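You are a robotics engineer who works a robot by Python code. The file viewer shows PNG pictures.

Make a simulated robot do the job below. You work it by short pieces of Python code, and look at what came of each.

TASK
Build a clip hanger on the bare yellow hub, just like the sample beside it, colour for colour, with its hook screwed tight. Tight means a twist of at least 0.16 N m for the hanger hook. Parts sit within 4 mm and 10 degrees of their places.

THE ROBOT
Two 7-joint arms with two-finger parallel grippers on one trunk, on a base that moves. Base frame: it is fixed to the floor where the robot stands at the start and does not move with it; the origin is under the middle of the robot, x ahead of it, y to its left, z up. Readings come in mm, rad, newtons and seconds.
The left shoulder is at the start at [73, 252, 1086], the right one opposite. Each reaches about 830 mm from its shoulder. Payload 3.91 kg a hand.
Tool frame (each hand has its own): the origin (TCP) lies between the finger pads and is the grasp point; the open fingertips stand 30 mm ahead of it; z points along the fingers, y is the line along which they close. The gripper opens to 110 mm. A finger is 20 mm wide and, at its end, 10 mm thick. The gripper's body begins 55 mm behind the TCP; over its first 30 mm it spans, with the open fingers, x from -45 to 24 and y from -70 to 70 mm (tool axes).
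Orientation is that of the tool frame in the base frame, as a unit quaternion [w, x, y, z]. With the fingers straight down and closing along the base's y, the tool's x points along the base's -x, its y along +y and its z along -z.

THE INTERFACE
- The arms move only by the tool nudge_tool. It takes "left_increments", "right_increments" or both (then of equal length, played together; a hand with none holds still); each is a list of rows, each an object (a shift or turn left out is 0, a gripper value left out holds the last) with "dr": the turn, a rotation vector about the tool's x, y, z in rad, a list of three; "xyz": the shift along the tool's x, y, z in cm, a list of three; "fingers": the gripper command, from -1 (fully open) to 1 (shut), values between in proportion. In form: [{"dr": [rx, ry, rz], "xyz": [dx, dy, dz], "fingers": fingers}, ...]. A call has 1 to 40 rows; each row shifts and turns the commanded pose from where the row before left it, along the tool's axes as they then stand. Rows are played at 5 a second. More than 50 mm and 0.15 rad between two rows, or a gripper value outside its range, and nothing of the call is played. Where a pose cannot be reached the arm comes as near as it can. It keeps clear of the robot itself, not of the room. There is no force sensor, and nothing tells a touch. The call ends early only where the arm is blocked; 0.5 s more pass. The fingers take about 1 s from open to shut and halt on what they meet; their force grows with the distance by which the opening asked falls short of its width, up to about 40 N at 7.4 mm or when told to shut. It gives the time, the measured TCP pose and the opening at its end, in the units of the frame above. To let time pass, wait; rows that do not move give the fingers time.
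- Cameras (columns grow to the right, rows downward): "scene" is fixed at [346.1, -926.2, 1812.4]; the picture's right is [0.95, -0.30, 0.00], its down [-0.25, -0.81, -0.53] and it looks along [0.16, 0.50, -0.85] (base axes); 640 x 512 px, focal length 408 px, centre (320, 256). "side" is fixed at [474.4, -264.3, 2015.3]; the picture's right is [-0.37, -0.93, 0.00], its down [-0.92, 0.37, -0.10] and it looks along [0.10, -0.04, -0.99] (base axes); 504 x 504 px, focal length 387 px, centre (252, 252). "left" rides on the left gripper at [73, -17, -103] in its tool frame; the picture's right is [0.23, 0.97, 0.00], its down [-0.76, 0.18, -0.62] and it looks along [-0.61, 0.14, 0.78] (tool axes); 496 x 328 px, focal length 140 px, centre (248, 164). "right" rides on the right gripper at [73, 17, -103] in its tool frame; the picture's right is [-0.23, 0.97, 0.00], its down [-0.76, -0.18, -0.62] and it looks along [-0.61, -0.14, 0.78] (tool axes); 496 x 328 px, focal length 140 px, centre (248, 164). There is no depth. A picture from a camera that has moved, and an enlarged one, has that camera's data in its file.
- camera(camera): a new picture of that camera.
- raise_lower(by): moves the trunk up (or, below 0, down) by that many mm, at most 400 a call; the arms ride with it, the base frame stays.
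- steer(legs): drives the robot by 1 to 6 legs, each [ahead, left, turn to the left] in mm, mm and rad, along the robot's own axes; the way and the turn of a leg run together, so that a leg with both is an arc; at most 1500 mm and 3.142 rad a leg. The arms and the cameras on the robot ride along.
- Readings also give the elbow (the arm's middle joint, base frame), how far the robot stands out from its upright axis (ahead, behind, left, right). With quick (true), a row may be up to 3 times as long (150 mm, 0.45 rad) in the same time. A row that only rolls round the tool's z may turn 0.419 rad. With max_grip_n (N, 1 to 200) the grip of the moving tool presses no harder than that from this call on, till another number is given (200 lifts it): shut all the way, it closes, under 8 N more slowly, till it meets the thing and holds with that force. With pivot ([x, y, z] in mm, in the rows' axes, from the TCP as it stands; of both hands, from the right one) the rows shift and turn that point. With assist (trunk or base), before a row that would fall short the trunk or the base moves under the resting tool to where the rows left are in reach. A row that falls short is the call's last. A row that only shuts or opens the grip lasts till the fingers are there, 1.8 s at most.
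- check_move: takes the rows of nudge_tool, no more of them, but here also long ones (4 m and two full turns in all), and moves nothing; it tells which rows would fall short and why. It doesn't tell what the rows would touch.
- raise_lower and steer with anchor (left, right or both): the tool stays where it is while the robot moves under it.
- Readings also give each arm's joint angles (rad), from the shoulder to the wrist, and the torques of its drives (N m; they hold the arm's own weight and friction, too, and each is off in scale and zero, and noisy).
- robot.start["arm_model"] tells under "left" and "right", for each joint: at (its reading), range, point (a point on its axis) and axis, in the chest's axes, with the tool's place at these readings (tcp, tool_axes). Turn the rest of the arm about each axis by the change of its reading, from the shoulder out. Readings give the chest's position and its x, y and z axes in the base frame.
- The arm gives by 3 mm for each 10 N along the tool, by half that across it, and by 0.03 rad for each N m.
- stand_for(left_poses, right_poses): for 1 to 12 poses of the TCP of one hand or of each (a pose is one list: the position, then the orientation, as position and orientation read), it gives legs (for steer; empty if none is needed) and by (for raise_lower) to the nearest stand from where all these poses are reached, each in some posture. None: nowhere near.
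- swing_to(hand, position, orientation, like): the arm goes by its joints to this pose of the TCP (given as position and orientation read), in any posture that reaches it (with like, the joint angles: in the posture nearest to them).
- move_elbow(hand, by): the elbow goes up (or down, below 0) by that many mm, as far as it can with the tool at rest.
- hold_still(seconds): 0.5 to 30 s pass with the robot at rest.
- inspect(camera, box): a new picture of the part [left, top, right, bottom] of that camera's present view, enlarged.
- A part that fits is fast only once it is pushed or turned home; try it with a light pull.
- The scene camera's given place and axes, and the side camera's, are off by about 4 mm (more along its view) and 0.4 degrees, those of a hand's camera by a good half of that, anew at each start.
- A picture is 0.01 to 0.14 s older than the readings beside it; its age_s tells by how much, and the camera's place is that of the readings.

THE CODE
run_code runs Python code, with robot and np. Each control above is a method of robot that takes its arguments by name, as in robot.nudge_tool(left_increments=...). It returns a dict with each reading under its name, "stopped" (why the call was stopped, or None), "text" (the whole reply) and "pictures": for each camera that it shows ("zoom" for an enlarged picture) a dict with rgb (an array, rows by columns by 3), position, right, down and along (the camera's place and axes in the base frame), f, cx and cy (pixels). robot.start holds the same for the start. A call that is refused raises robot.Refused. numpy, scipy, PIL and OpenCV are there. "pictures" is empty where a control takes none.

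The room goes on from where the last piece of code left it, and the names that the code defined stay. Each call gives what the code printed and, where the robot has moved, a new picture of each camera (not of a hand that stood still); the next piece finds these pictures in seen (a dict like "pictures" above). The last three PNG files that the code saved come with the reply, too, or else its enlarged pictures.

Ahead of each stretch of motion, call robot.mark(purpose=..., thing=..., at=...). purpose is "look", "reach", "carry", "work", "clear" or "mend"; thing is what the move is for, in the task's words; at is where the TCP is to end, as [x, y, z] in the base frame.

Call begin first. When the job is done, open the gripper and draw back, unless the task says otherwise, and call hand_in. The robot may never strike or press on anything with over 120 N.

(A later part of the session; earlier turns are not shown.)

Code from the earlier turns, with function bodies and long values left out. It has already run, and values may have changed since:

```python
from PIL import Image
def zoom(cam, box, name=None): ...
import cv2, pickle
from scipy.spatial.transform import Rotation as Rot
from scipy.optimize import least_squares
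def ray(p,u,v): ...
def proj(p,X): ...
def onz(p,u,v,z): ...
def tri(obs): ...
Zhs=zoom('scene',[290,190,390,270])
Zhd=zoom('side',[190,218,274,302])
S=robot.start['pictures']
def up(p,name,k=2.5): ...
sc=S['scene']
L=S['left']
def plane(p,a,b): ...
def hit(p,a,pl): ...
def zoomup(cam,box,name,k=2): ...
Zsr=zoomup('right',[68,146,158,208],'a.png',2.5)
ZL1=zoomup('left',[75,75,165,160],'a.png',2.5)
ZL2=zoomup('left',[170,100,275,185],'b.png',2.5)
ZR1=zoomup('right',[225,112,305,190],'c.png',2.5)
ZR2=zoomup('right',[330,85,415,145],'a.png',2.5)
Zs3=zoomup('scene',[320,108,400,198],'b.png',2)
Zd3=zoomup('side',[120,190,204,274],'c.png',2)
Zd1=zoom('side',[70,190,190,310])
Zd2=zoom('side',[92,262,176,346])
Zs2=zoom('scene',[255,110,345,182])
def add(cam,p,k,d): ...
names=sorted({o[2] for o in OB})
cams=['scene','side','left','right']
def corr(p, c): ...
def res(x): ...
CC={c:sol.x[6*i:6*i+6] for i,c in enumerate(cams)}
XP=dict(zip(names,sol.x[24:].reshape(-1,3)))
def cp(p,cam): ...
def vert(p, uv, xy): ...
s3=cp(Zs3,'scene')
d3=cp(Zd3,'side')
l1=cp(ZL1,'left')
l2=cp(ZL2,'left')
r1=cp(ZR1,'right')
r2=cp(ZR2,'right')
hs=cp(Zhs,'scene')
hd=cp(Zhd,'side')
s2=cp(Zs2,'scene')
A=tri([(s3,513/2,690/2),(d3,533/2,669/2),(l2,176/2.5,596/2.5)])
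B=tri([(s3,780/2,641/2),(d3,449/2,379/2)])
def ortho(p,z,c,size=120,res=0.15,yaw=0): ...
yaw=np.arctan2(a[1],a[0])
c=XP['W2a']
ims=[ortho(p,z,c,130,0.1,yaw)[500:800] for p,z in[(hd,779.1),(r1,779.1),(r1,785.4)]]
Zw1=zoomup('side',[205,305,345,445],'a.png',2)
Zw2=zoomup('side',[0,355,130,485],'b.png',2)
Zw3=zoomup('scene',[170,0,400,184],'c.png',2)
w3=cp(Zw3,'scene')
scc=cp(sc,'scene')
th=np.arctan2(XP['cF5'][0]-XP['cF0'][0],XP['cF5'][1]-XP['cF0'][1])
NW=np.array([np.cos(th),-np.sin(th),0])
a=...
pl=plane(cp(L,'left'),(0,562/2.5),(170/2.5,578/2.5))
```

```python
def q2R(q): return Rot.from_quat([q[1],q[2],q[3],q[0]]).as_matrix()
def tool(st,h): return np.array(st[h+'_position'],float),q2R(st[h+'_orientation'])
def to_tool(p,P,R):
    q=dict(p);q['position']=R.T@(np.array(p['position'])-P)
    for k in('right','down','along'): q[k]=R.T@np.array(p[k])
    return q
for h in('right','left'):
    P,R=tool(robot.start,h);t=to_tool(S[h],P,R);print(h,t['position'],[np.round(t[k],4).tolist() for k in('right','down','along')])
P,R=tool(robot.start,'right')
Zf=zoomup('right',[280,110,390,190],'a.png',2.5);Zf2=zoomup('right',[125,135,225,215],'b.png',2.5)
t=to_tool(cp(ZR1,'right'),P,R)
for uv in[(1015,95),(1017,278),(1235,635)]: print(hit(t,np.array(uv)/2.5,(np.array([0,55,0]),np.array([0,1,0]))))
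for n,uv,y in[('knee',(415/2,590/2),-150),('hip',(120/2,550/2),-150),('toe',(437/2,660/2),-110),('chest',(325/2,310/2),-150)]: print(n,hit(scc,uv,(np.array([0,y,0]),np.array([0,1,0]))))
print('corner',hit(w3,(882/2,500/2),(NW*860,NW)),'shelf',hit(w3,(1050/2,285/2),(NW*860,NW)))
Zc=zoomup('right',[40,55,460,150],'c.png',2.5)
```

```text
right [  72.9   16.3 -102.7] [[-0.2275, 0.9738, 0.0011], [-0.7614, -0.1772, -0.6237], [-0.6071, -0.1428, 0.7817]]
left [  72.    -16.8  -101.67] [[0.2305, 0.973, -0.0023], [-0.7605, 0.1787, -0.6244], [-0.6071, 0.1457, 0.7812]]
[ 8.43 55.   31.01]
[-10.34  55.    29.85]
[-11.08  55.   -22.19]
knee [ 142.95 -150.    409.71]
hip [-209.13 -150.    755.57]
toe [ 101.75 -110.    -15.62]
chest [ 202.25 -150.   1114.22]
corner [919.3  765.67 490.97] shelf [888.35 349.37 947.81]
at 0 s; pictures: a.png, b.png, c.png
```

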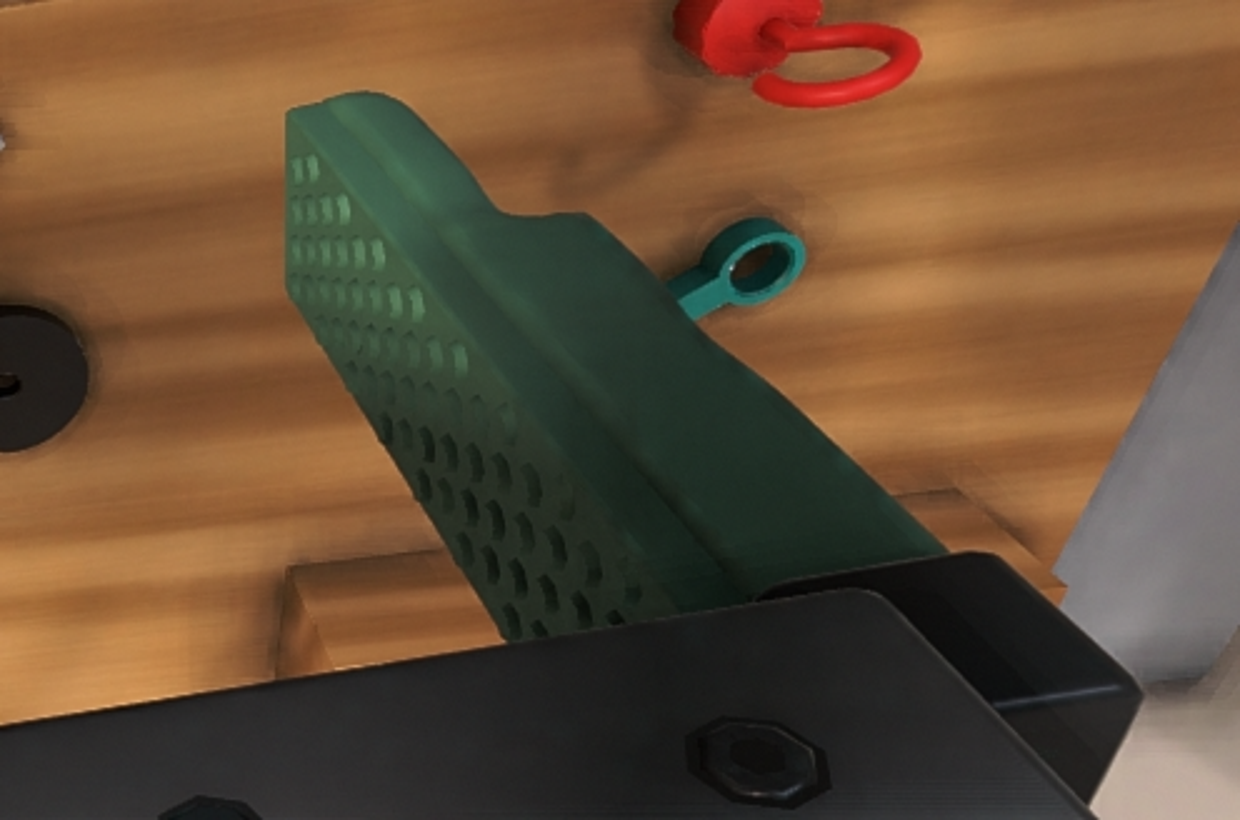

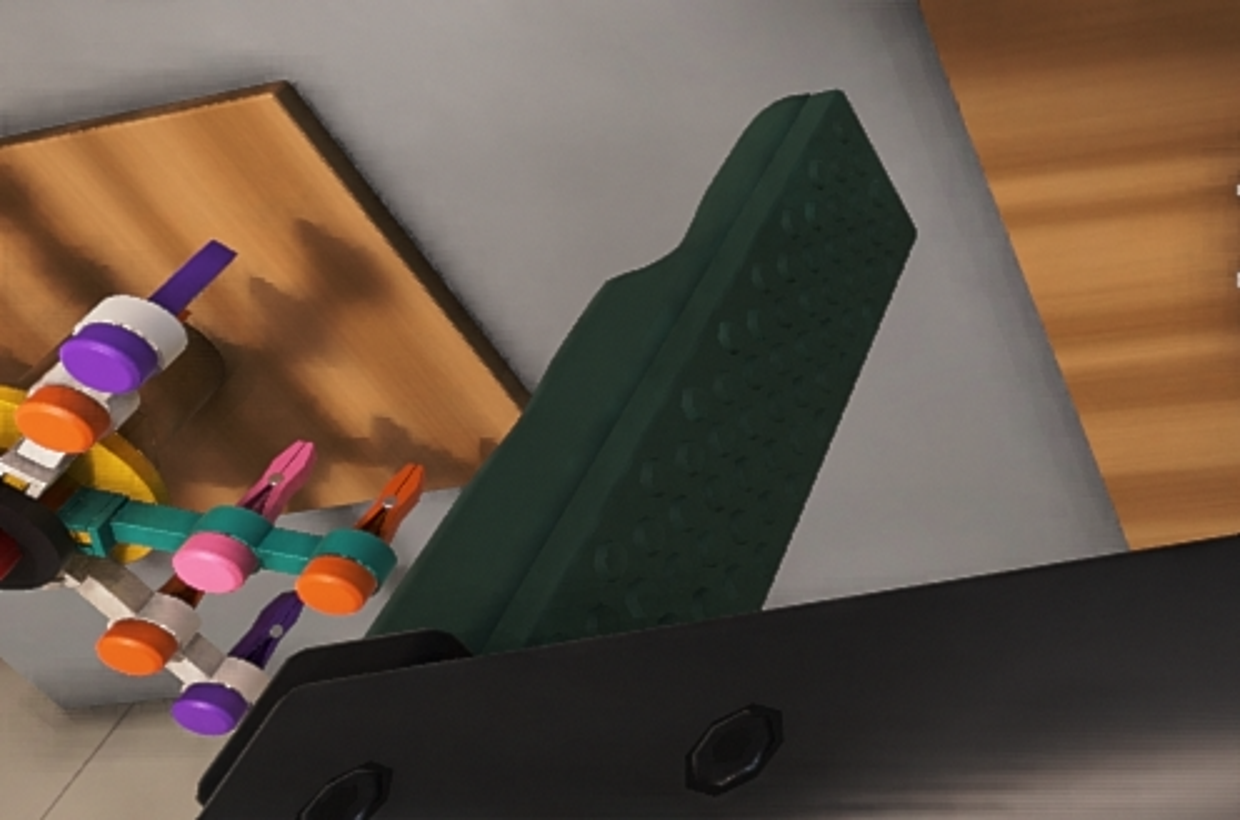

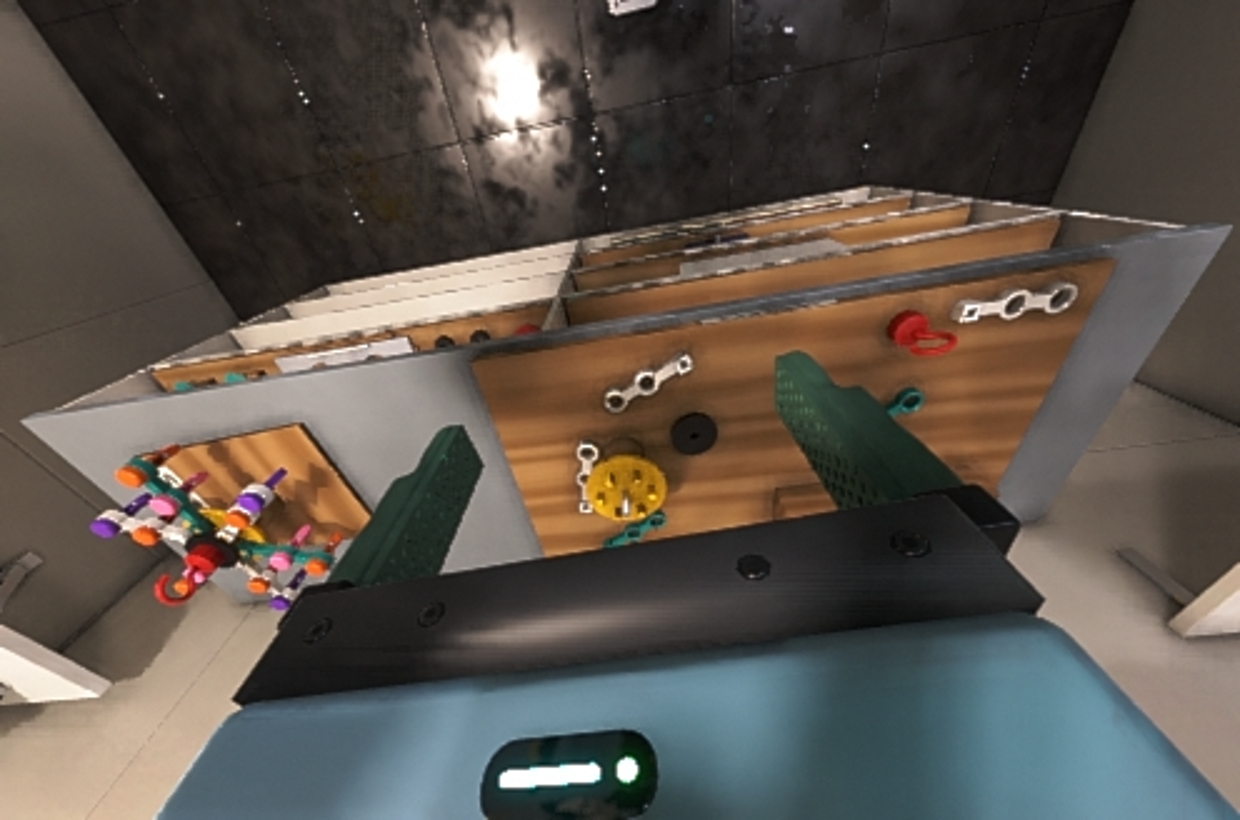

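```python
print('rear cabinet',[onz(scc,u/2,v/2,0) for u,v in[(208,690),(197,1000)]], [onz(scc,u/2,v/2,100) for u,v in[(208,690),(197,1000)]])
AM=robot.start['arm_model']
def fk(h,q,cpos,cR):
    m=AM[h];pts=np.array(m['point']+[m['tcp']],float);ax=np.array(m['axis'],float);T=np.array(m['tool_axes'],float).T
    for i in range(7):
        r=Rot.from_rotvec(ax[i]/np.linalg.norm(ax[i])*(q[i]-m['at'][i])).as_matrix()
        pts[i+1:]=(pts[i+1:]-pts[i])@r.T+pts[i];ax[i+1:]=ax[i+1:]@r.T;T=r@T
    return pts@cR.T+cpos,cR@T,ax@cR.T
cpos0=np.array(robot.start['chest position']);cR0=np.array(robot.start['chest axes']).T
pts,T,ax=fk('left',robot.start['left_joint angles'],cpos0,cR0);print(pts,T)
R0=np.diag([-1.,1,-1])
def Rz(d): return Rot.from_euler('z',d,degrees=True).as_matrix()
def ori(psi,pitch=0,roll=0):
    # pitch>0: wrist leans to the camera side (+x tool); roll>0: wrist leans to tool +y
    return Rz(psi)@R0@Rot.from_euler('y',-pitch,degrees=True).as_matrix()@Rot.from_euler('x',roll,degrees=True).as_matrix()
def ik(h,P,R,cpos,cR,q0,ez=1170):
    lo,hi=np.array(AM[h]['range']).T
    def f(q):
        pts,T,_=fk(h,q,cpos,cR)
        return np.concatenate([pts[-1]-P,200*Rot.from_matrix(T@R.T).as_rotvec(),[0.02*(pts[3][2]-ez)]])
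    s=least_squares(f,np.clip(q0,lo+1e-3,hi-1e-3),bounds=(lo,hi));return s.x,np.abs(s.fun[:6]).max()
def heading(v): return np.degrees(np.arctan2(v[1],v[0]))
for n in['W1','W2','W3','T1','T2','T3']: print(n,heading(XP[n+'b']-XP[n+'s']))
def test(bx,by,hd_):
    cR=Rz(hd_)@cR0;cpos=Rz(hd_)@cpos0+[bx,by,0]
    print('stand',bx,by,hd_,'shoulder',cR@[20,252,0]+cpos)
    for n,P,psi,pi,ro in[('W1',(651,-324,798),-197,10,0),('p-155',(560,-281,877),-154,10,0),('W2',(502,-191,798),-70,0,0),('p-35',(650,-289,877),-34,0,0),('W3',(509,139,798),85,0,0),('p85',(611,-208,877),86,0,0),('T1',(756,-298,798),-64,0,0),('T1b',(756,-298,798),116,-10,0),('p145',(564,-231,877),-34,0,0),('T2',(635,24,798),116,0,0),('p25',(654,-237,877),26,0,0),('T3',(809,-90,798),-95,0,-13),('p-95',(603,-312,877),-94,0,0),('hook',(513,65,803),0,0,0),('cB5',(783,160,920),-4,15,0),('far',(697,-327,940),-4,15,0),('near',(495,-312,940),-4,15,0),('stud',(607,-260,960),0,0,0)]:
        q0=np.array([1.8,0.6,-1.0,1.4,1.9,-1.2,np.radians(psi+45)])
        q,e=ik('left',np.array(P,float),ori(psi,pi,ro),cpos,cR,q0,1130);print('  ',n,q,round(e,1),fk('left',q,cpos,cR)[0][3])
test(85,-250,-25)
```

```text
rear cabinet [array([-408.29,  -33.4 ,    0.  ]), array([-448.63, -658.03,    0.  ])] [array([-366.6 ,  -83.03,  100.  ]), array([-404.71, -673.05,  100.  ])]
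[[  72.49  182.6  1085.58]
 [  72.49  252.6  1085.58]
 [ 149.25  307.19 1118.55]
 [ 339.96  410.41 1208.93]
 [ 379.77  327.7  1255.14]
 [ 410.31  133.28 1325.14]
 [ 410.42  133.28 1270.07]
 [ 410.57  133.08 1135.1 ]] [[-1.  0.  0.]
 [ 0.  1. -0.]
 [-0. -0. -1.]]
W1 162.93812764263492
W2 -70.31986807477686
W3 84.56995493401139
T1 115.94962960908299
T2 116.68859444867262
T3 -95.63841482802151
stand 85 -250 -25 shoulder [ 257.45  -51.7  1085.58]
   W1 [ 2.31  0.43 -2.21  1.45  2.02 -1.15 -2.19] 0.0 [ 587.57  -78.28 1130.  ]
   p-155 [ 2.32  0.78 -1.9   2.    1.79 -1.27 -1.1 ] 0.0 [ 577.19   34.62 1130.  ]
   W2 [ 2.39  0.89 -2.27  2.37  1.34 -1.11  0.68] 0.0 [ 562.97   76.14 1130.  ]
   p-35 [ 2.3   0.69 -1.89  1.74  1.69 -1.35  0.85] 0.0 [ 583.62    5.74 1130.  ]
   W3 [ 1.74  2.07 -1.7   2.25  1.41 -1.11  2.13] 0.0 [ 273.42  279.1  1130.  ]
   p85 [ 2.36  0.95 -1.95  2.04  1.63 -1.36  2.99] 0.0 [ 557.12   89.3  1130.  ]
   T1 [ 2.32  0.41 -2.34  1.18  2.06 -1.04 -0.11] 0.0 [ 587.24  -82.18 1130.  ]
   T1b [ 1.49  0.51 -0.8   1.34  0.96 -1.64  3.  ] 0.2 [551.81 -31.73 928.67]
   p145 [ 2.34  0.89 -1.91  2.16  1.61 -1.36  1.08] 0.0 [ 565.02   71.14 1130.  ]
   T2 [ 2.78  1.55 -2.57  2.    1.45 -1.27  2.92] 0.0 [ 429.66  234.62 1081.37]
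   p25 [ 2.33  0.84 -1.93  1.83  1.67 -1.35  1.85] 0.0 [ 571.43   53.67 1130.  ]
   T3 [ 2.41  0.92 -2.39  1.44  1.67 -0.88 -0.75] 0.0 [ 557.97   87.49 1130.  ]
   p-95 [ 2.3   0.64 -1.87  1.85  1.67 -1.35 -0.03] 0.0 [ 586.06  -10.42 1130.  ]
   hook [ 1.57  1.92 -1.52  2.38  1.35 -1.13  0.95] 0.0 [ 329.16  271.63 1130.  ]
   cB5 [ 2.97  1.53 -2.42  1.43  1.53 -1.34  0.26] 0.0 [ 433.23  232.25 1096.78]
   far [ 2.27  0.61 -1.69  1.66  1.45 -1.49  1.41] 0.0 [ 587.22  -21.02 1130.  ]
   near [ 2.26  0.57 -1.59  2.29  1.48 -1.66  2.07] 0.0 [ 588.21  -34.73 1130.  ]
   stud [ 2.29  0.82 -1.6   1.94  1.72 -1.62  1.56] 0.0 [ 573.84   46.21 1130.  ]
at 0 s; pictures: none, as the robot has not moved
```

```python
import time
LOG=[]
def brief(r):
    print('stopped',r['stopped'],'| t',r['clock'],'| P',np.array(r['left_position']),'q',r['left_orientation'],'gap',r['left_finger_gap'])
    print('  J',np.array(r['left_joint angles']),'tq',np.array(r['left_joint torques']),'elbow',np.array(r['left_elbow']))
thb=np.radians(-22);V=np.array([[np.sin(thb),-(1-np.cos(thb))],[1-np.cos(thb),np.sin(thb)]])/thb
leg=np.linalg.solve(V,[86-1.6,-231+1.3]);print(leg)
robot.mark(purpose='reach',thing='stand from which the hub and all parts are in reach',at=[517,-262,1135])
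r=robot.steer(legs=[[float(leg[0]),float(leg[1]),float(thb)]])
print(r['text']);print(r.keys(),r['pictures'].keys())
```

```text
[ 127.46 -210.67]
clock: 2.8
left_position: [517.0, -258.1, 1134.7]
left_orientation: [0.0, 0.185, 0.983, 0.0]
left_finger_gap: 109.9
left_joint angles: [2.513, 0.581, -1.307, 1.861, 2.061, -1.911, 1.414]
left_joint torques: [14.19, -1.66, 5.85, -1.75, 0.1, -0.05, 0.06]
left_elbow: [553.2, 23.3, 1207.2]
right_position: [352.8, -571.2, 1116.6]
right_orientation: [0.0, 0.187, 0.982, 0.0]
right_finger_gap: 109.9
right_joint angles: [2.377, 0.841, -1.129, 2.089, -1.054, 2.011, -1.733]
right_joint torques: [13.84, -3.88, 6.36, -3.09, 0.08, -0.13, -0.06]
right_elbow: [189.1, -787.5, 1163.4]
trunk travel left (down, up): [-350.0, 164.0]
robot x, y, heading: [85.1, -233.7, -0.372]
stands out: [457.0, 306.0, 479.0, 556.0]
chest position: [138.8, -252.2, 1095.8]
chest axes: [[0.7997, -0.3149, -0.5112], [0.3666, 0.9304, 0.0002], [0.4756, -0.1876, 0.8594]]
dict_keys(['stopped', 'text', 'clock', 'left_position', 'left_orientation', 'left_finger_gap', 'left_joint angles', 'left_joint torques', 'left_elbow', 'right_position', 'right_orientation', 'right_finger_gap', 'right_joint angles', 'right_joint torques', 'right_elbow', 'trunk travel left (down, up)', 'robot x, y, heading', 'stands out', 'chest position', 'chest axes', 'pictures']) dict_keys([])
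at 3 s; pictures: scene, right, left, side
```

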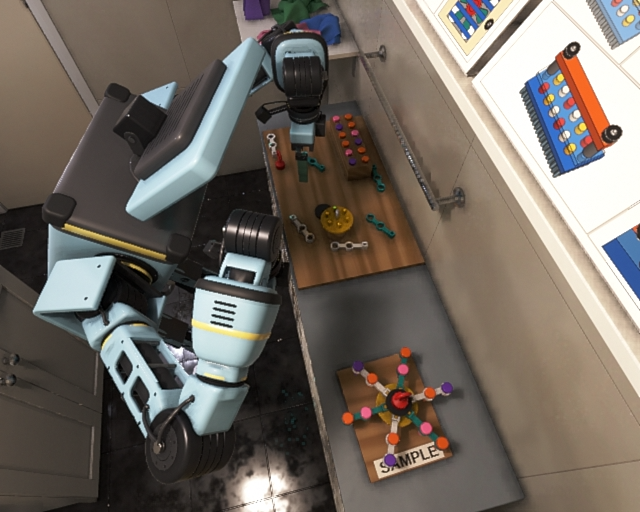

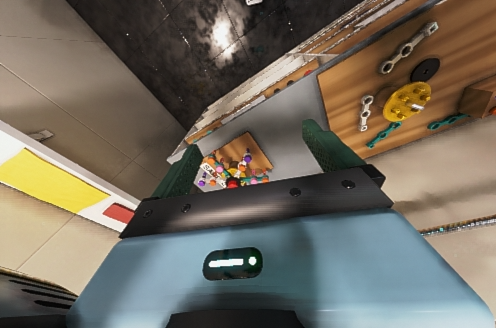

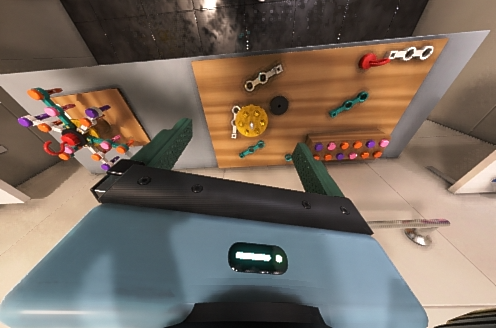

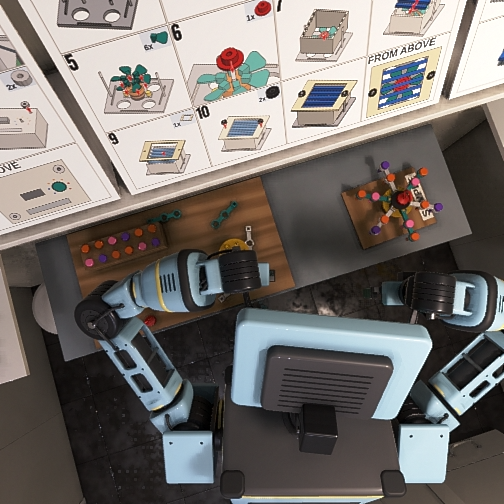

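```python
from scipy.ndimage import map_coordinates, gaussian_filter
from scipy.sparse import lil_matrix
def T4(P,R): T=np.eye(4);T[:3,:3]=R;T[:3,3]=P;return T
def ap(T,X): return X@T[:3,:3].T+T[:3,3]
def pz(x,y,z,yaw): return T4([x,y,z],Rot.from_euler('z',yaw).as_matrix())
# ---- shapes: each gives samples (X, tangent) and primitives
def circ(c,r,z,n,a0=0,a1=2*np.pi):
    a=a0+(np.arange(n)+.5)/n*(a1-a0)
    return np.stack([c[0]+r*np.cos(a),c[1]+r*np.sin(a),np.full(n,z)],1),np.stack([-np.sin(a),np.cos(a),0*a],1)
def seg(a,b,n,m=0.12):
    a=np.array(a,float);b=np.array(b,float);t=np.linspace(m,1-m,n)[:,None]
    return a+t*(b-a),np.tile((b-a)/np.linalg.norm(b-a),(n,1))
def sq(h,z,n,c=(0,0)):
    P=[(c[0]+h,c[1]+h,z),(c[0]-h,c[1]+h,z),(c[0]-h,c[1]-h,z),(c[0]+h,c[1]-h,z)]
    return [seg(P[i],P[(i+1)%4],n) for i in range(4)]
def cat(L): return np.vstack([l[0] for l in L]),np.vstack([l[1] for l in L])
D=dict(sh=8.2,hh=4.4,hs=18.2,hr=12.,rr=13.5,xa=45.9,xb=88.3,bw=6.,zb=767.3,hp=79.,pr=47.,pt=6.,ph=15.5,pw=4.,pc=30.,sth=40.,cr=12.,zc=836.1,wr=28.,wt=8.)
def shape(kind,d):
    if kind=='arm':
        L=sq(d['sh'],d['hs'],6)+sq(d['hh'],d['hs'],4)+sq(d['sh'],0,4)
        for z,n in((d['hr'],1),(0,0.5)):
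            L+=[circ((d['xa'],0),d['rr'],z,int(12*n),.6,np.pi-.6),circ((d['xa'],0),d['rr'],z,int(12*n),np.pi+.6,2*np.pi-.6),circ((d['xb'],0),d['rr'],z,int(30*n),-np.pi+.6,np.pi-.6)]
        for s in(1,-1):
            L+=[seg((d['sh']+2,s*d['bw'],d['hr']),(d['xa']-13,s*d['bw'],d['hr']),7),seg((d['xa']+13,s*d['bw'],d['hr']),(d['xb']-13,s*d['bw'],d['hr']),5)]
        L+=[seg((a*d['sh'],b*d['sh'],0),(a*d['sh'],b*d['sh'],d['hs']),3,.2) for a in(1,-1) for b in(1,-1)]
        return cat(L)
    if kind=='hub':
        L=[circ((0,0),d['pr'],0,60),circ((0,0),d['pr'],-d['pt'],40)]
        for k in range(6):
            X,Tn=cat([seg((d['pc']+a*d['pw'],b*d['pw'],1),(d['pc']+a*d['pw'],b*d['pw'],d['ph']-1.5),4,.15) for a in(1,-1) for b in(1,-1)]+sq(d['pw'],0,3,(d['pc'],0)))
            r=Rz(60*k);L.append((X@r.T,Tn@r.T))
        return cat(L)
    if kind=='cap': return circ((0,0),d['cr'],-1.2,28)
    if kind=='washer': return cat([circ((0,0),d['wr'],d['wt'],40),circ((0,0),d['wr'],0,24)])
def prims(kind,d):
    if kind=='arm': return [('b',(-d['sh'],-d['sh'],0),(d['sh'],d['sh'],d['hs'])),('b',(0,-d['bw'],0),(d['xb'],d['bw'],d['hr'])),('c',(d['xa'],0),d['rr'],0,d['hr']),('c',(d['xb'],0),d['rr'],0,d['hr'])]
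    if kind=='hub':
        L=[('c',(0,0),d['pr'],-d['pt'],0),('c',(0,0),27,-d['hp'],-d['pt']),('c',(0,0),4.5,0,d['sth'])]
        return L+[('b',(d['pc']-d['pw'],-d['pw'],0),(d['pc']+d['pw'],d['pw'],d['ph']),Rz(60*k)) for k in range(6)]
    if kind=='cap': return [('c',(0,0),d['cr'],-9,-1.2)]
    if kind=='washer': return [('c',(0,0),d['wr'],0,d['wt'])]
    if kind=='rack': return [('b',(-18,-18,-69),(62,230,-8.5))]
def gprims(gap):
    g=gap/2;L=[('b',(-25,-61,-140),(25.5,61,-49))]
    for s in(1,-1):
        for (y1,z0,z1,xw) in((11.5,8,31,10.8),(17,-50,14,11.5),(18,-52,-33,14)):
            ys=sorted([s*(g-0.4),s*(g+y1)]);L.append(('b',(-xw,ys[0],z0),(xw,ys[1],z1)))
    return L
def blocked(X,C,T,pr,eps=0.6):
    Ti=np.linalg.inv(T);X=ap(Ti,X);C=ap(Ti,C[None])[0];out=np.zeros(len(X),bool)
    for p in pr:
        x,c=(X@p[3],C@p[3]) if (p[0]=='b' and len(p)>3) else (X,C)
        dd=c-x;Ln=np.linalg.norm(dd,axis=1);dd=dd/Ln[:,None]+1e-12
        if p[0]=='b':
            t1=(np.array(p[1])+.05-x)/dd;t2=(np.array(p[2])-.05-x)/dd
            lo=np.minimum(t1,t2).max(1);hi=np.maximum(t1,t2).min(1)
        else:
            o=x[:,:2]-np.array(p[1]);a=(dd[:,:2]**2).sum(1);b=(o*dd[:,:2]).sum(1);cc=(o**2).sum(1)-(p[2]-.05)**2;q=b*b-a*cc;s=np.sqrt(np.maximum(q,0))
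            t1=(p[3]+.05-x[:,2])/dd[:,2];t2=(p[4]-.05-x[:,2])/dd[:,2]
            lo=np.maximum((-b-s)/a,np.minimum(t1,t2));hi=np.where(q>0,np.minimum((-b+s)/a,np.maximum(t1,t2)),-1)
        out|=(hi>np.maximum(lo,0)+0.02)&(hi>0.1)&(lo<Ln)
    return out
def prep(p):
    if 'sm' not in p:
        im=np.sqrt(p['rgb'].astype(np.float32)/255)
        p['sm']=cv2.GaussianBlur(im,(0,0),0.9)
    return p['sm']
def profile(p,uv,nn,K,step=0.5):
    sm=prep(p);s=np.arange(-K-1,K+1.01,step);tt=np.stack([-nn[:,1],nn[:,0]],1);acc=0
    for o in(-1,0,1):
        Q=(uv+o*tt)[:,None,:]+s[None,:,None]*nn[:,None,:]-0.5
        acc=acc+cv2.remap(sm,Q[...,0].astype(np.float32),Q[...,1].astype(np.float32),cv2.INTER_LINEAR,borderMode=cv2.BORDER_REPLICATE)
    acc=acc/3;g=np.linalg.norm(acc[:,2:]-acc[:,:-2],axis=2)/(2*step)
    return s[1:-1],g
def edges(pc,p,X,Tn,occ,kmm,gmin=0.012):
    C=pc['position'];uv=proj(pc,X);H,W=p['rgb'].shape[:2]
    ok=((X-C)@pc['along']>10)&(uv[:,0]>4)&(uv[:,0]<W-4)&(uv[:,1]>4)&(uv[:,1]<H-4)
    if ok.sum()<4: return None
    for T,pr in occ: 
        if ok.any(): ok[ok]&=~blocked(X[ok],C,T,pr)
    idx=np.where(ok)[0]
    if len(idx)<4: return None
    t=proj(pc,X[idx]+Tn[idx]*0.1)-uv[idx];tl=np.linalg.norm(t,axis=1);t/=tl[:,None];nn=np.stack([-t[:,1],t[:,0]],1)
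    sc_=pc['f']/np.median((X[idx]-C)@pc['along']);K=int(max(2,np.ceil(kmm*sc_)))
    s,g=profile(p,uv[idx],nn,K)
    w=np.exp(-0.5*(s/(0.7*K))**2);pk=np.zeros_like(g,bool);pk[:,1:-1]=(g[:,1:-1]>=g[:,:-2])&(g[:,1:-1]>g[:,2:])
    j=np.argmax(np.sqrt(g)*w*pk,1);j=np.clip(j,1,len(s)-2);i=np.arange(len(idx));a,b,c=g[i,j-1],g[i,j],g[i,j+1]
    off=s[j]+0.5*np.clip(0.5*(a-c)/np.minimum(a-2*b+c,-1e-9),-1,1)
    good=pk[i,j]&(b>gmin)&(tl>0.03*sc_)
    return idx[good],(uv[idx]+off[:,None]*nn)[good],nn[good],sc_
def draw(pc,p,X,E=None,name=None,k=2.5):
    im=cv2.resize(p['rgb'],None,fx=k,fy=k,interpolation=cv2.INTER_CUBIC)
    for u in proj(pc,X)*k-.5:
        if np.all(np.abs(u)<5000): cv2.circle(im,(int(u[0]*8),int(u[1]*8)),14,(255,0,255),-1,cv2.LINE_AA,3)
    if name: Image.fromarray(im).save(name)
    return im
# ---- world state
OBJ={}
for n in['W1','W2','W3','T1','T2','T3']:
    a=XP[n+'b']-XP[n+'s'];OBJ[n]=dict(kind='arm',p=np.array([XP[n+'s'][0],XP[n+'s'][1],np.arctan2(a[1],a[0])]))
OBJ['hub']=dict(kind='hub',p=np.array([606.6,-259.8,np.radians(26)]))
OBJ['washer']=dict(kind='washer',p=np.array([594.5,-168,0.]))
for n in names:
    if n[0]=='c': OBJ[n]=dict(kind='cap',p=np.array([XP[n][0],XP[n][1],0.]))
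RACK=(pz(*XP['cF0'],-th),prims('rack',D))
def objT(o,p,d):
    z={'arm':d['zb'],'washer':d['zb'],'hub':d['zb']+d['hp'],'cap':d['zc']}[o['kind']]
    return pz(p[0],p[1],z,p[2])
VIEWS=[];ONTABLE=set(OBJ)
def addview(cam,p,stop,st=None,objs=None,extra=()):
    v=dict(cam=cam,p=p,stop=(cam,stop),objs=list(objs if objs is not None else ONTABLE),present=list(ONTABLE),extra=list(extra))
    if st is not None and cam in('left','right'): v['extra'].append((T4(*tool(st,cam)),gprims(st[cam+'_finger_gap'])))
    VIEWS.append(v);return v
for c,ps in(('scene',[Zhs,Zs2,Zs3]),('side',[Zhd,Zd1,Zd2,Zd3]),('left',[ZL1,ZL2]),('right',[ZR1,ZR2])):
    for p in ps: addview(c,p,0,robot.start)
def boxfor(cam,X,m=4,minw=None):
    p=robot.camera(camera=cam)['pictures'][cam];uv=proj(cp(p,cam),np.array(X));H,W=p['rgb'].shape[:2]
    lo=uv.min(0)-m;hi=uv.max(0)+m;c=(lo+hi)/2;w=max(hi[0]-lo[0],(hi[1]-lo[1])*W/H,minw or W/6);w=min(w,W);h=w*H/W
    c=np.clip(c,[w/2,h/2],[W-w/2,H-h/2])
    return [int(round(x)) for x in(c[0]-w/2,c[1]-h/2,c[0]+w/2,c[1]+h/2)]
def objpts(n): o=OBJ[n];return ap(objT(o,o['p'],D),shape(o['kind'],D)[0])
st=r
for cam,groups in(('left',[['hub','W1','washer'],['W2','washer'],['T1','T3'],['T2','W3'],['cF0','cB0','cF5','cB5']]),('right',[['hub','W1'],['W2','washer'],['T1','T3']])):
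    for g in groups:
        p=zoom(cam,boxfor(cam,np.vstack([objpts(n) for n in g])));addview(cam,p,1,st,objs=g if g[0][0]!='c' else [n for n in OBJ if n[0]=='c'])
SN={}
def vcam(v,C=None,SNv=None):
    c=(C or CC)[v['cam']].copy()
    if v['cam'] in('left','right'): c=c+(SNv if SNv is not None else SN).get(v['stop'],0)
    return corr(v['p'],c)
def vocc(v): return [(objT(OBJ[n],OBJ[n]['p'],D),prims(OBJ[n]['kind'],D)) for n in v['present']]+[RACK]+v['extra']
def showv(v,name,k=2.5):
    pc=vcam(v);Xs=[]
    for n in v['objs']:
        X=objpts(n);ok=np.ones(len(X),bool)
        for T,pr in vocc(v): ok&=~blocked(X,pc['position'],T,pr)
        Xs.append(X[ok])
    draw(pc,v['p'],np.vstack(Xs),name=name,k=k)
showv(VIEWS[11],'a.png');showv(VIEWS[16],'b.png');showv(VIEWS[15],'c.png')
```

```text
at 3 s; pictures: a.png, b.png, c.png
```

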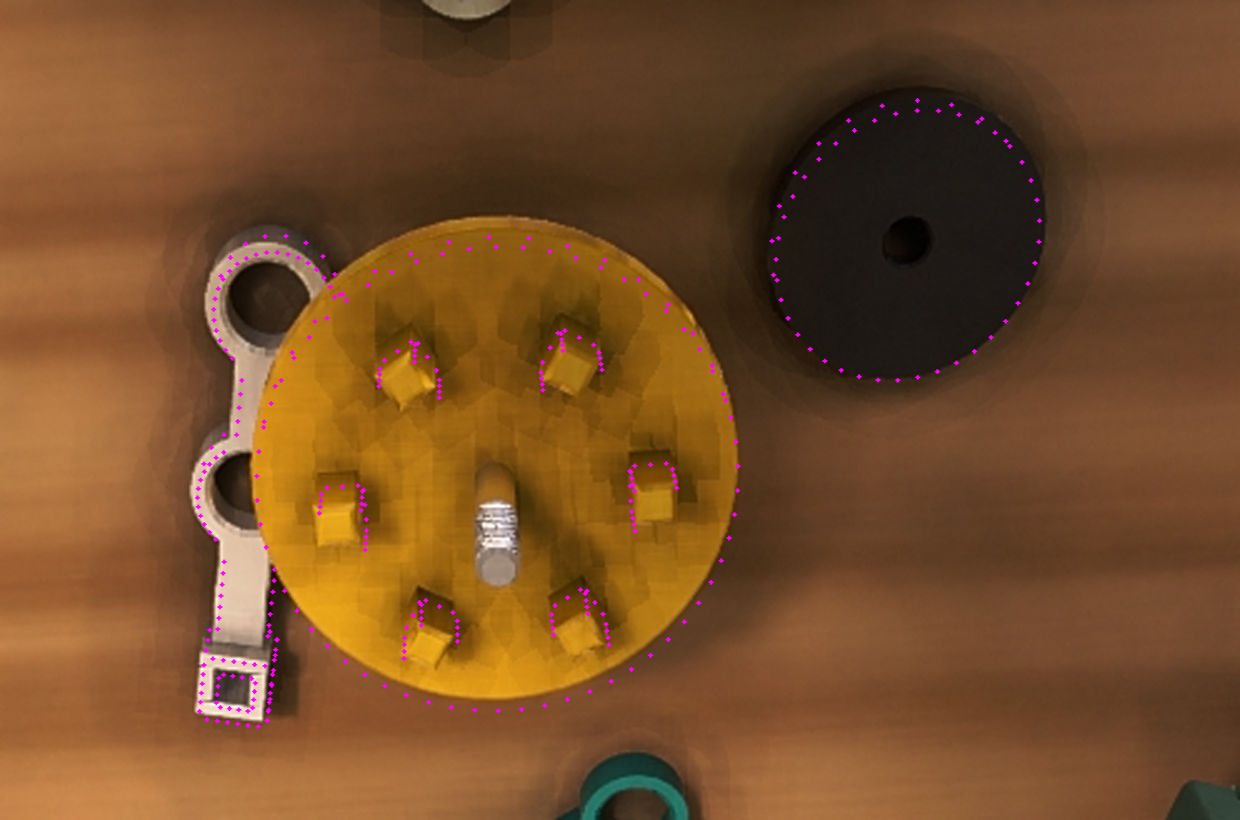

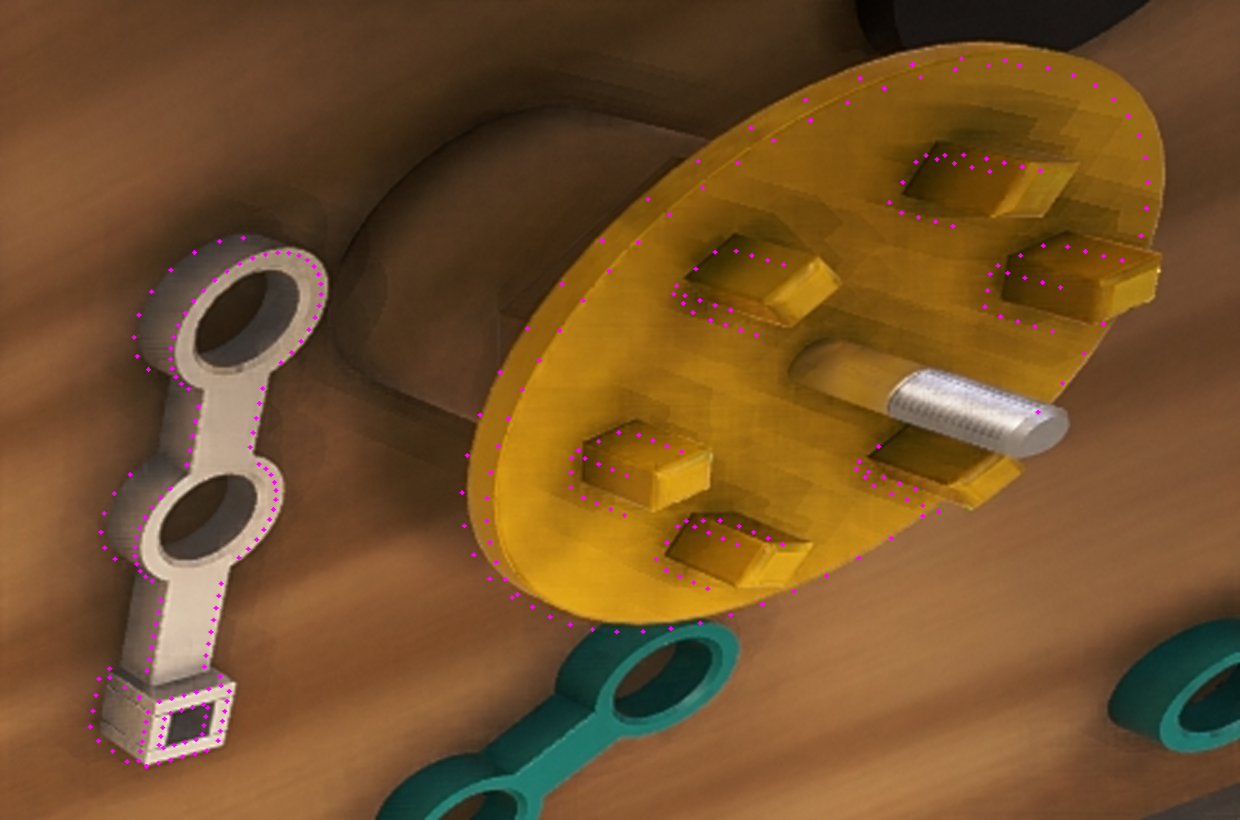

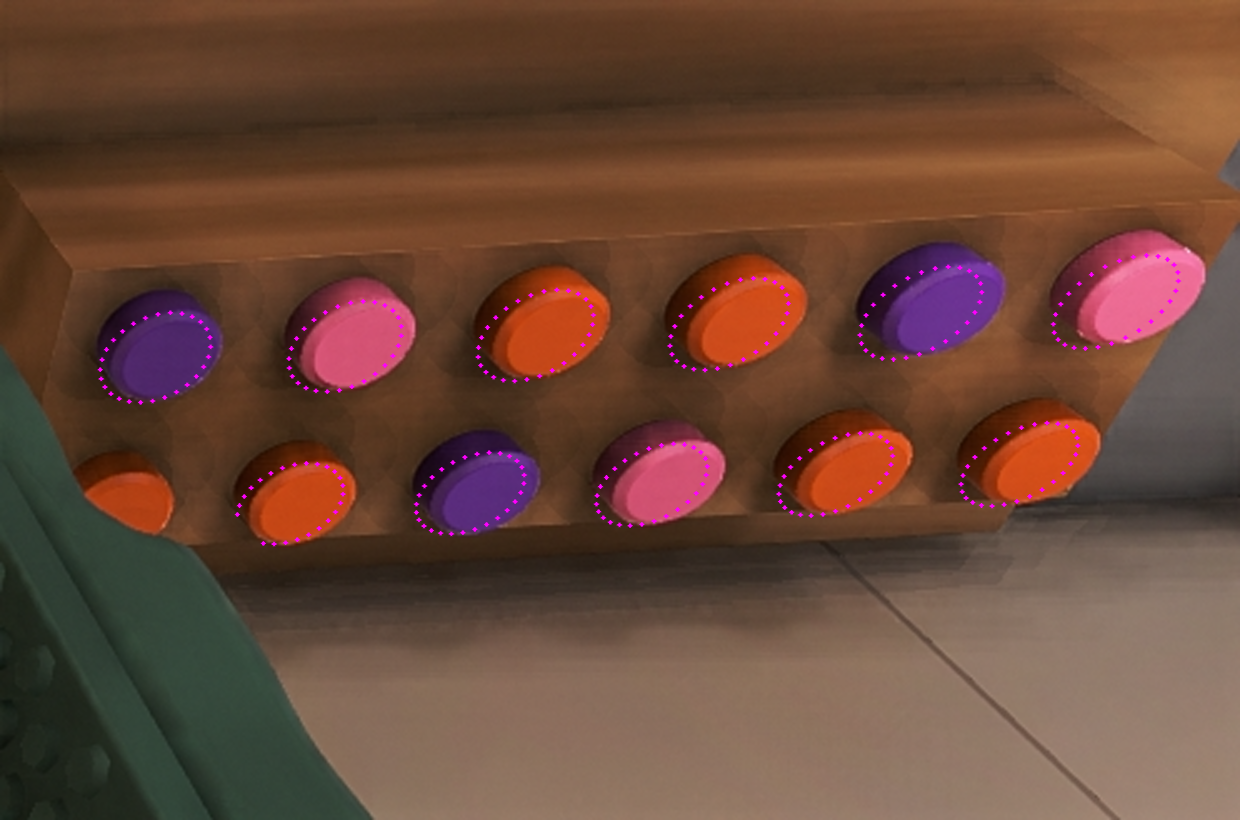

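```python
def coarse(pc,p,X,Tn,occ,rng):
    C=pc['position'];uv=proj(pc,X);H,W=p['rgb'].shape[:2]
    ok=((X-C)@pc['along']>10)&(uv[:,0]>4)&(uv[:,0]<W-4)&(uv[:,1]>4)&(uv[:,1]<H-4)
    for T,pr in occ:
        if ok.any(): ok[ok]&=~blocked(X[ok],C,T,pr)
    if ok.sum()<10: return np.zeros(2)
    t=proj(pc,X[ok]+Tn[ok]*0.1)-uv[ok];t/=np.linalg.norm(t,axis=1)[:,None];nn=np.stack([-t[:,1],t[:,0]],1)
    sc_=pc['f']/np.median((X[ok]-C)@pc['along']);K=int(np.ceil(rng*sc_))
    if 'gx' not in p:
        s=cv2.GaussianBlur(prep(p),(0,0),0.8);p['gx']=cv2.Sobel(s,cv2.CV_32F,1,0)/8;p['gy']=cv2.Sobel(s,cv2.CV_32F,0,1)/8
    sh=np.stack(np.meshgrid(np.arange(-K,K+1),np.arange(-K,K+1)),-1).reshape(-1,2)
    Q=(uv[ok][None]+sh[:,None]-.5).astype(np.float32)
    g=np.linalg.norm(cv2.remap(p['gx'],Q[...,0],Q[...,1],cv2.INTER_LINEAR)*nn[None,:,:1]+cv2.remap(p['gy'],Q[...,0],Q[...,1],cv2.INTER_LINEAR)*nn[None,:,1:],axis=2)
    return sh[np.argmax(np.sqrt(np.minimum(g,0.05)).sum(1))].astype(float)
def shifted(pc,s): q=dict(pc);q['cx']=pc['cx']+s[0];q['cy']=pc['cy']+s[1];return q
def match(v,kmm,rng=0):
    pc=vcam(v);occ=vocc(v);M=[]
    for n in v['objs']:
        o=OBJ[n];T=objT(o,o['p'],D);X,Tn=shape(o['kind'],D);X=ap(T,X);Tn=Tn@T[:3,:3].T
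        q=shifted(pc,coarse(pc,v['p'],X,Tn,occ,rng)) if rng else pc
        e=edges(q,v['p'],X,Tn,occ,kmm)
        if e is not None and len(e[0])>=10: M.append((n,)+e)
    v['M']=M
PRI={'scene':(4,4,6,.007,.007,.007),'side':(4,4,6,.007,.007,.007),'left':(2,2,2.5,.004,.004,.004),'right':(2,2,2.5,.004,.004,.004)}
SNP=np.array([.4,.4,.4,.001,.001,.001]);FING=[]
def solve(dims,iters=3,verbose=True):
    global CC,SN
    on=sorted({m[0] for v in VIEWS for m in v['M']});stops=sorted({v['stop'] for v in VIEWS if v['cam'] in('left','right')})
    x=np.concatenate([CC[c] for c in cams]+[SN.get(s,np.zeros(6)) for s in stops]+[OBJ[n]['p'] for n in on]+[[D[k] for k in dims]])
    i1=24;i2=i1+6*len(stops);i3=i2+3*len(on);xi=x.copy()
    sig=np.concatenate([PRI[c] for c in cams]+[SNP]*len(stops)+[[20,20,.3]]*len(on)+[[10]*len(dims)]);mu=np.concatenate([np.zeros(i2),xi[i2:]])
    def rv(v,x,sh,d):
        ci=cams.index(v['cam']);c=x[6*ci:6*ci+6].copy()
        if v['stop'] in stops: k=i1+6*stops.index(v['stop']);c=c+x[k:k+6]
        pc=corr(v['p'],c);out=[]
        for n,idx,uv,nn,s_ in v['M']:
            k=i2+3*on.index(n);X=ap(objT(OBJ[n],x[k:k+3],d),sh[OBJ[n]['kind']][idx])
            out.append(((proj(pc,X)-uv)*nn).sum(1)/np.hypot(0.5,0.12*s_))
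        return np.concatenate(out) if out else np.zeros(0)
    def shp(x):
        d=dict(D);d.update(zip(dims,x[i3:]));return {k:shape(k,d)[0] for k in('arm','hub','cap','washer')},d
    for it in range(iters):
        Hs=np.diag(1/sig**2);g=(x-mu)/sig**2;sh,d=shp(x);allr=[]
        alt={}
        for j in range(i3,len(x)): y=x.copy();y[j]+=.01;alt[j]=shp(y)
        for v in VIEWS:
            r0=rv(v,x,sh,d);v['r']=r0
            if not len(r0): continue
            ci=cams.index(v['cam']);js=list(range(6*ci,6*ci+6))
            if v['stop'] in stops: k=i1+6*stops.index(v['stop']);js+=list(range(k,k+6))
            for m in v['M']: k=i2+3*on.index(m[0]);js+=[k,k+1,k+2]
            js+=list(range(i3,len(x)));J=np.zeros((len(r0),len(js)))
            for a,j in enumerate(js):
                e=.01 if sig[j]>=.35 else 1e-5;y=x.copy();y[j]+=e
                J[:,a]=(rv(v,y,*(alt[j] if j>=i3 else (sh,d)))-r0)/e
            w=0.15/(1+(r0/1.5)**2);Hs[np.ix_(js,js)]+=J.T@(J*w[:,None]);g[js]+=J.T@(w*r0);allr.append(r0)
        x=x-np.linalg.solve(Hs,g)
    CC={c:x[6*i:6*i+6] for i,c in enumerate(cams)};SN={s:x[i1+6*i:i1+6*i+6] for i,s in enumerate(stops)}
    for i,n in enumerate(on): OBJ[n]['p']=x[i2+3*i:i2+3*i+3]
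    D.update(zip(dims,map(float,x[i3:])));sd_=np.sqrt(np.diag(np.linalg.inv(Hs)))
    if verbose:
        print('med |r|',np.median(np.abs(np.concatenate(allr))).round(2))
        for i,c in enumerate(cams): print(c,CC[c][:3],np.degrees(CC[c][3:]),'sd',sd_[6*i:6*i+3])
        for s in stops[-5:]: print(s,SN[s][:3],np.degrees(SN[s][3:]))
        print({k:(round(D[k],2),round(float(sd_[i3+i]),2)) for i,k in enumerate(dims)})
        for i,n in enumerate(on):
            if n[0]!='c': print(n,OBJ[n]['p'][:2],np.degrees(OBJ[n]['p'][2]).round(2),'sd',sd_[i2+3*i:i2+3*i+2])
t0=time.time()
for v in VIEWS: match(v,1.2,4)
solve(['zb','hp','zc'],5,False)
for k in(1.5,1.0,0.8):
    for v in VIEWS: match(v,k)
    solve(['zb','hp','zc','sh','hh','hs','hr','rr','xa','xb','bw','pr','pt','pw','pc','cr','wr','wt'],3,k==0.8)
print(time.time()-t0)
showv(VIEWS[11],'a.png');showv(VIEWS[16],'b.png');showv(VIEWS[15],'c.png')
```

```text
med |r| 0.3
scene [-3.94  4.27  8.12] [-0.4   0.    0.09] sd [1.6  1.44 1.92]
side [-1.16 -1.49  1.35] [-0.04  0.11  0.04] sd [1.89 1.88 1.91]
left [ 2.86  2.23 -1.19] [-0.   -0.21  0.15] sd [1.2  1.27 1.56]
right [-0.06 -0.96 -0.13] [-0.08 -0.15  0.13] sd [1.1  1.22 1.51]
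('left', 0) [-0.08 -0.04 -0.22] [ 0.02 -0.04  0.01]
('left', 1) [0.19 0.13 0.19] [-0.02  0.03  0.  ]
('right', 0) [ 0.05  0.07 -0.41] [0.01 0.04 0.02]
('right', 1) [-0.05 -0.11  0.41] [-0.02 -0.05 -0.01]
{'zb': (770.07, 1.83), 'hp': (77.51, 0.2), 'zc': (840.1, 1.77), 'sh': (7.98, 0.03), 'hh': (4.38, 0.04), 'hs': (17.34, 0.12), 'hr': (11.39, 0.1), 'rr': (13.58, 0.03), 'xa': (46.04, 0.11), 'xb': (88.06, 0.17), 'bw': (6.04, 0.04), 'pr': (47.05, 0.1), 'pt': (6.68, 0.2), 'pw': (3.88, 0.03), 'pc': (30.07, 0.07), 'cr': (11.92, 0.04), 'wr': (29.03, 0.08), 'wt': (7.42, 0.2)}
T1 [ 760.85 -317.97] 115.03 sd [1.81 1.5 ]
T2 [641.18   5.04] 116.57 sd [1.7  1.47]
T3 [809.18 -44.97] -95.21 sd [1.94 1.62]
W1 [ 668.77 -330.05] 163.13 sd [1.66 1.4 ]
W2 [ 492.45 -169.41] -70.56 sd [1.43 1.24]
W3 [504.75 117.71] 84.27 sd [1.57 1.45]
hub [ 602.96 -259.27] 25.61 sd [1.55 1.32]
washer [ 592.35 -167.85] 7.57 sd [1.57 1.34]
17.19797682762146
at 3 s; pictures: a.png, b.png, c.png
```

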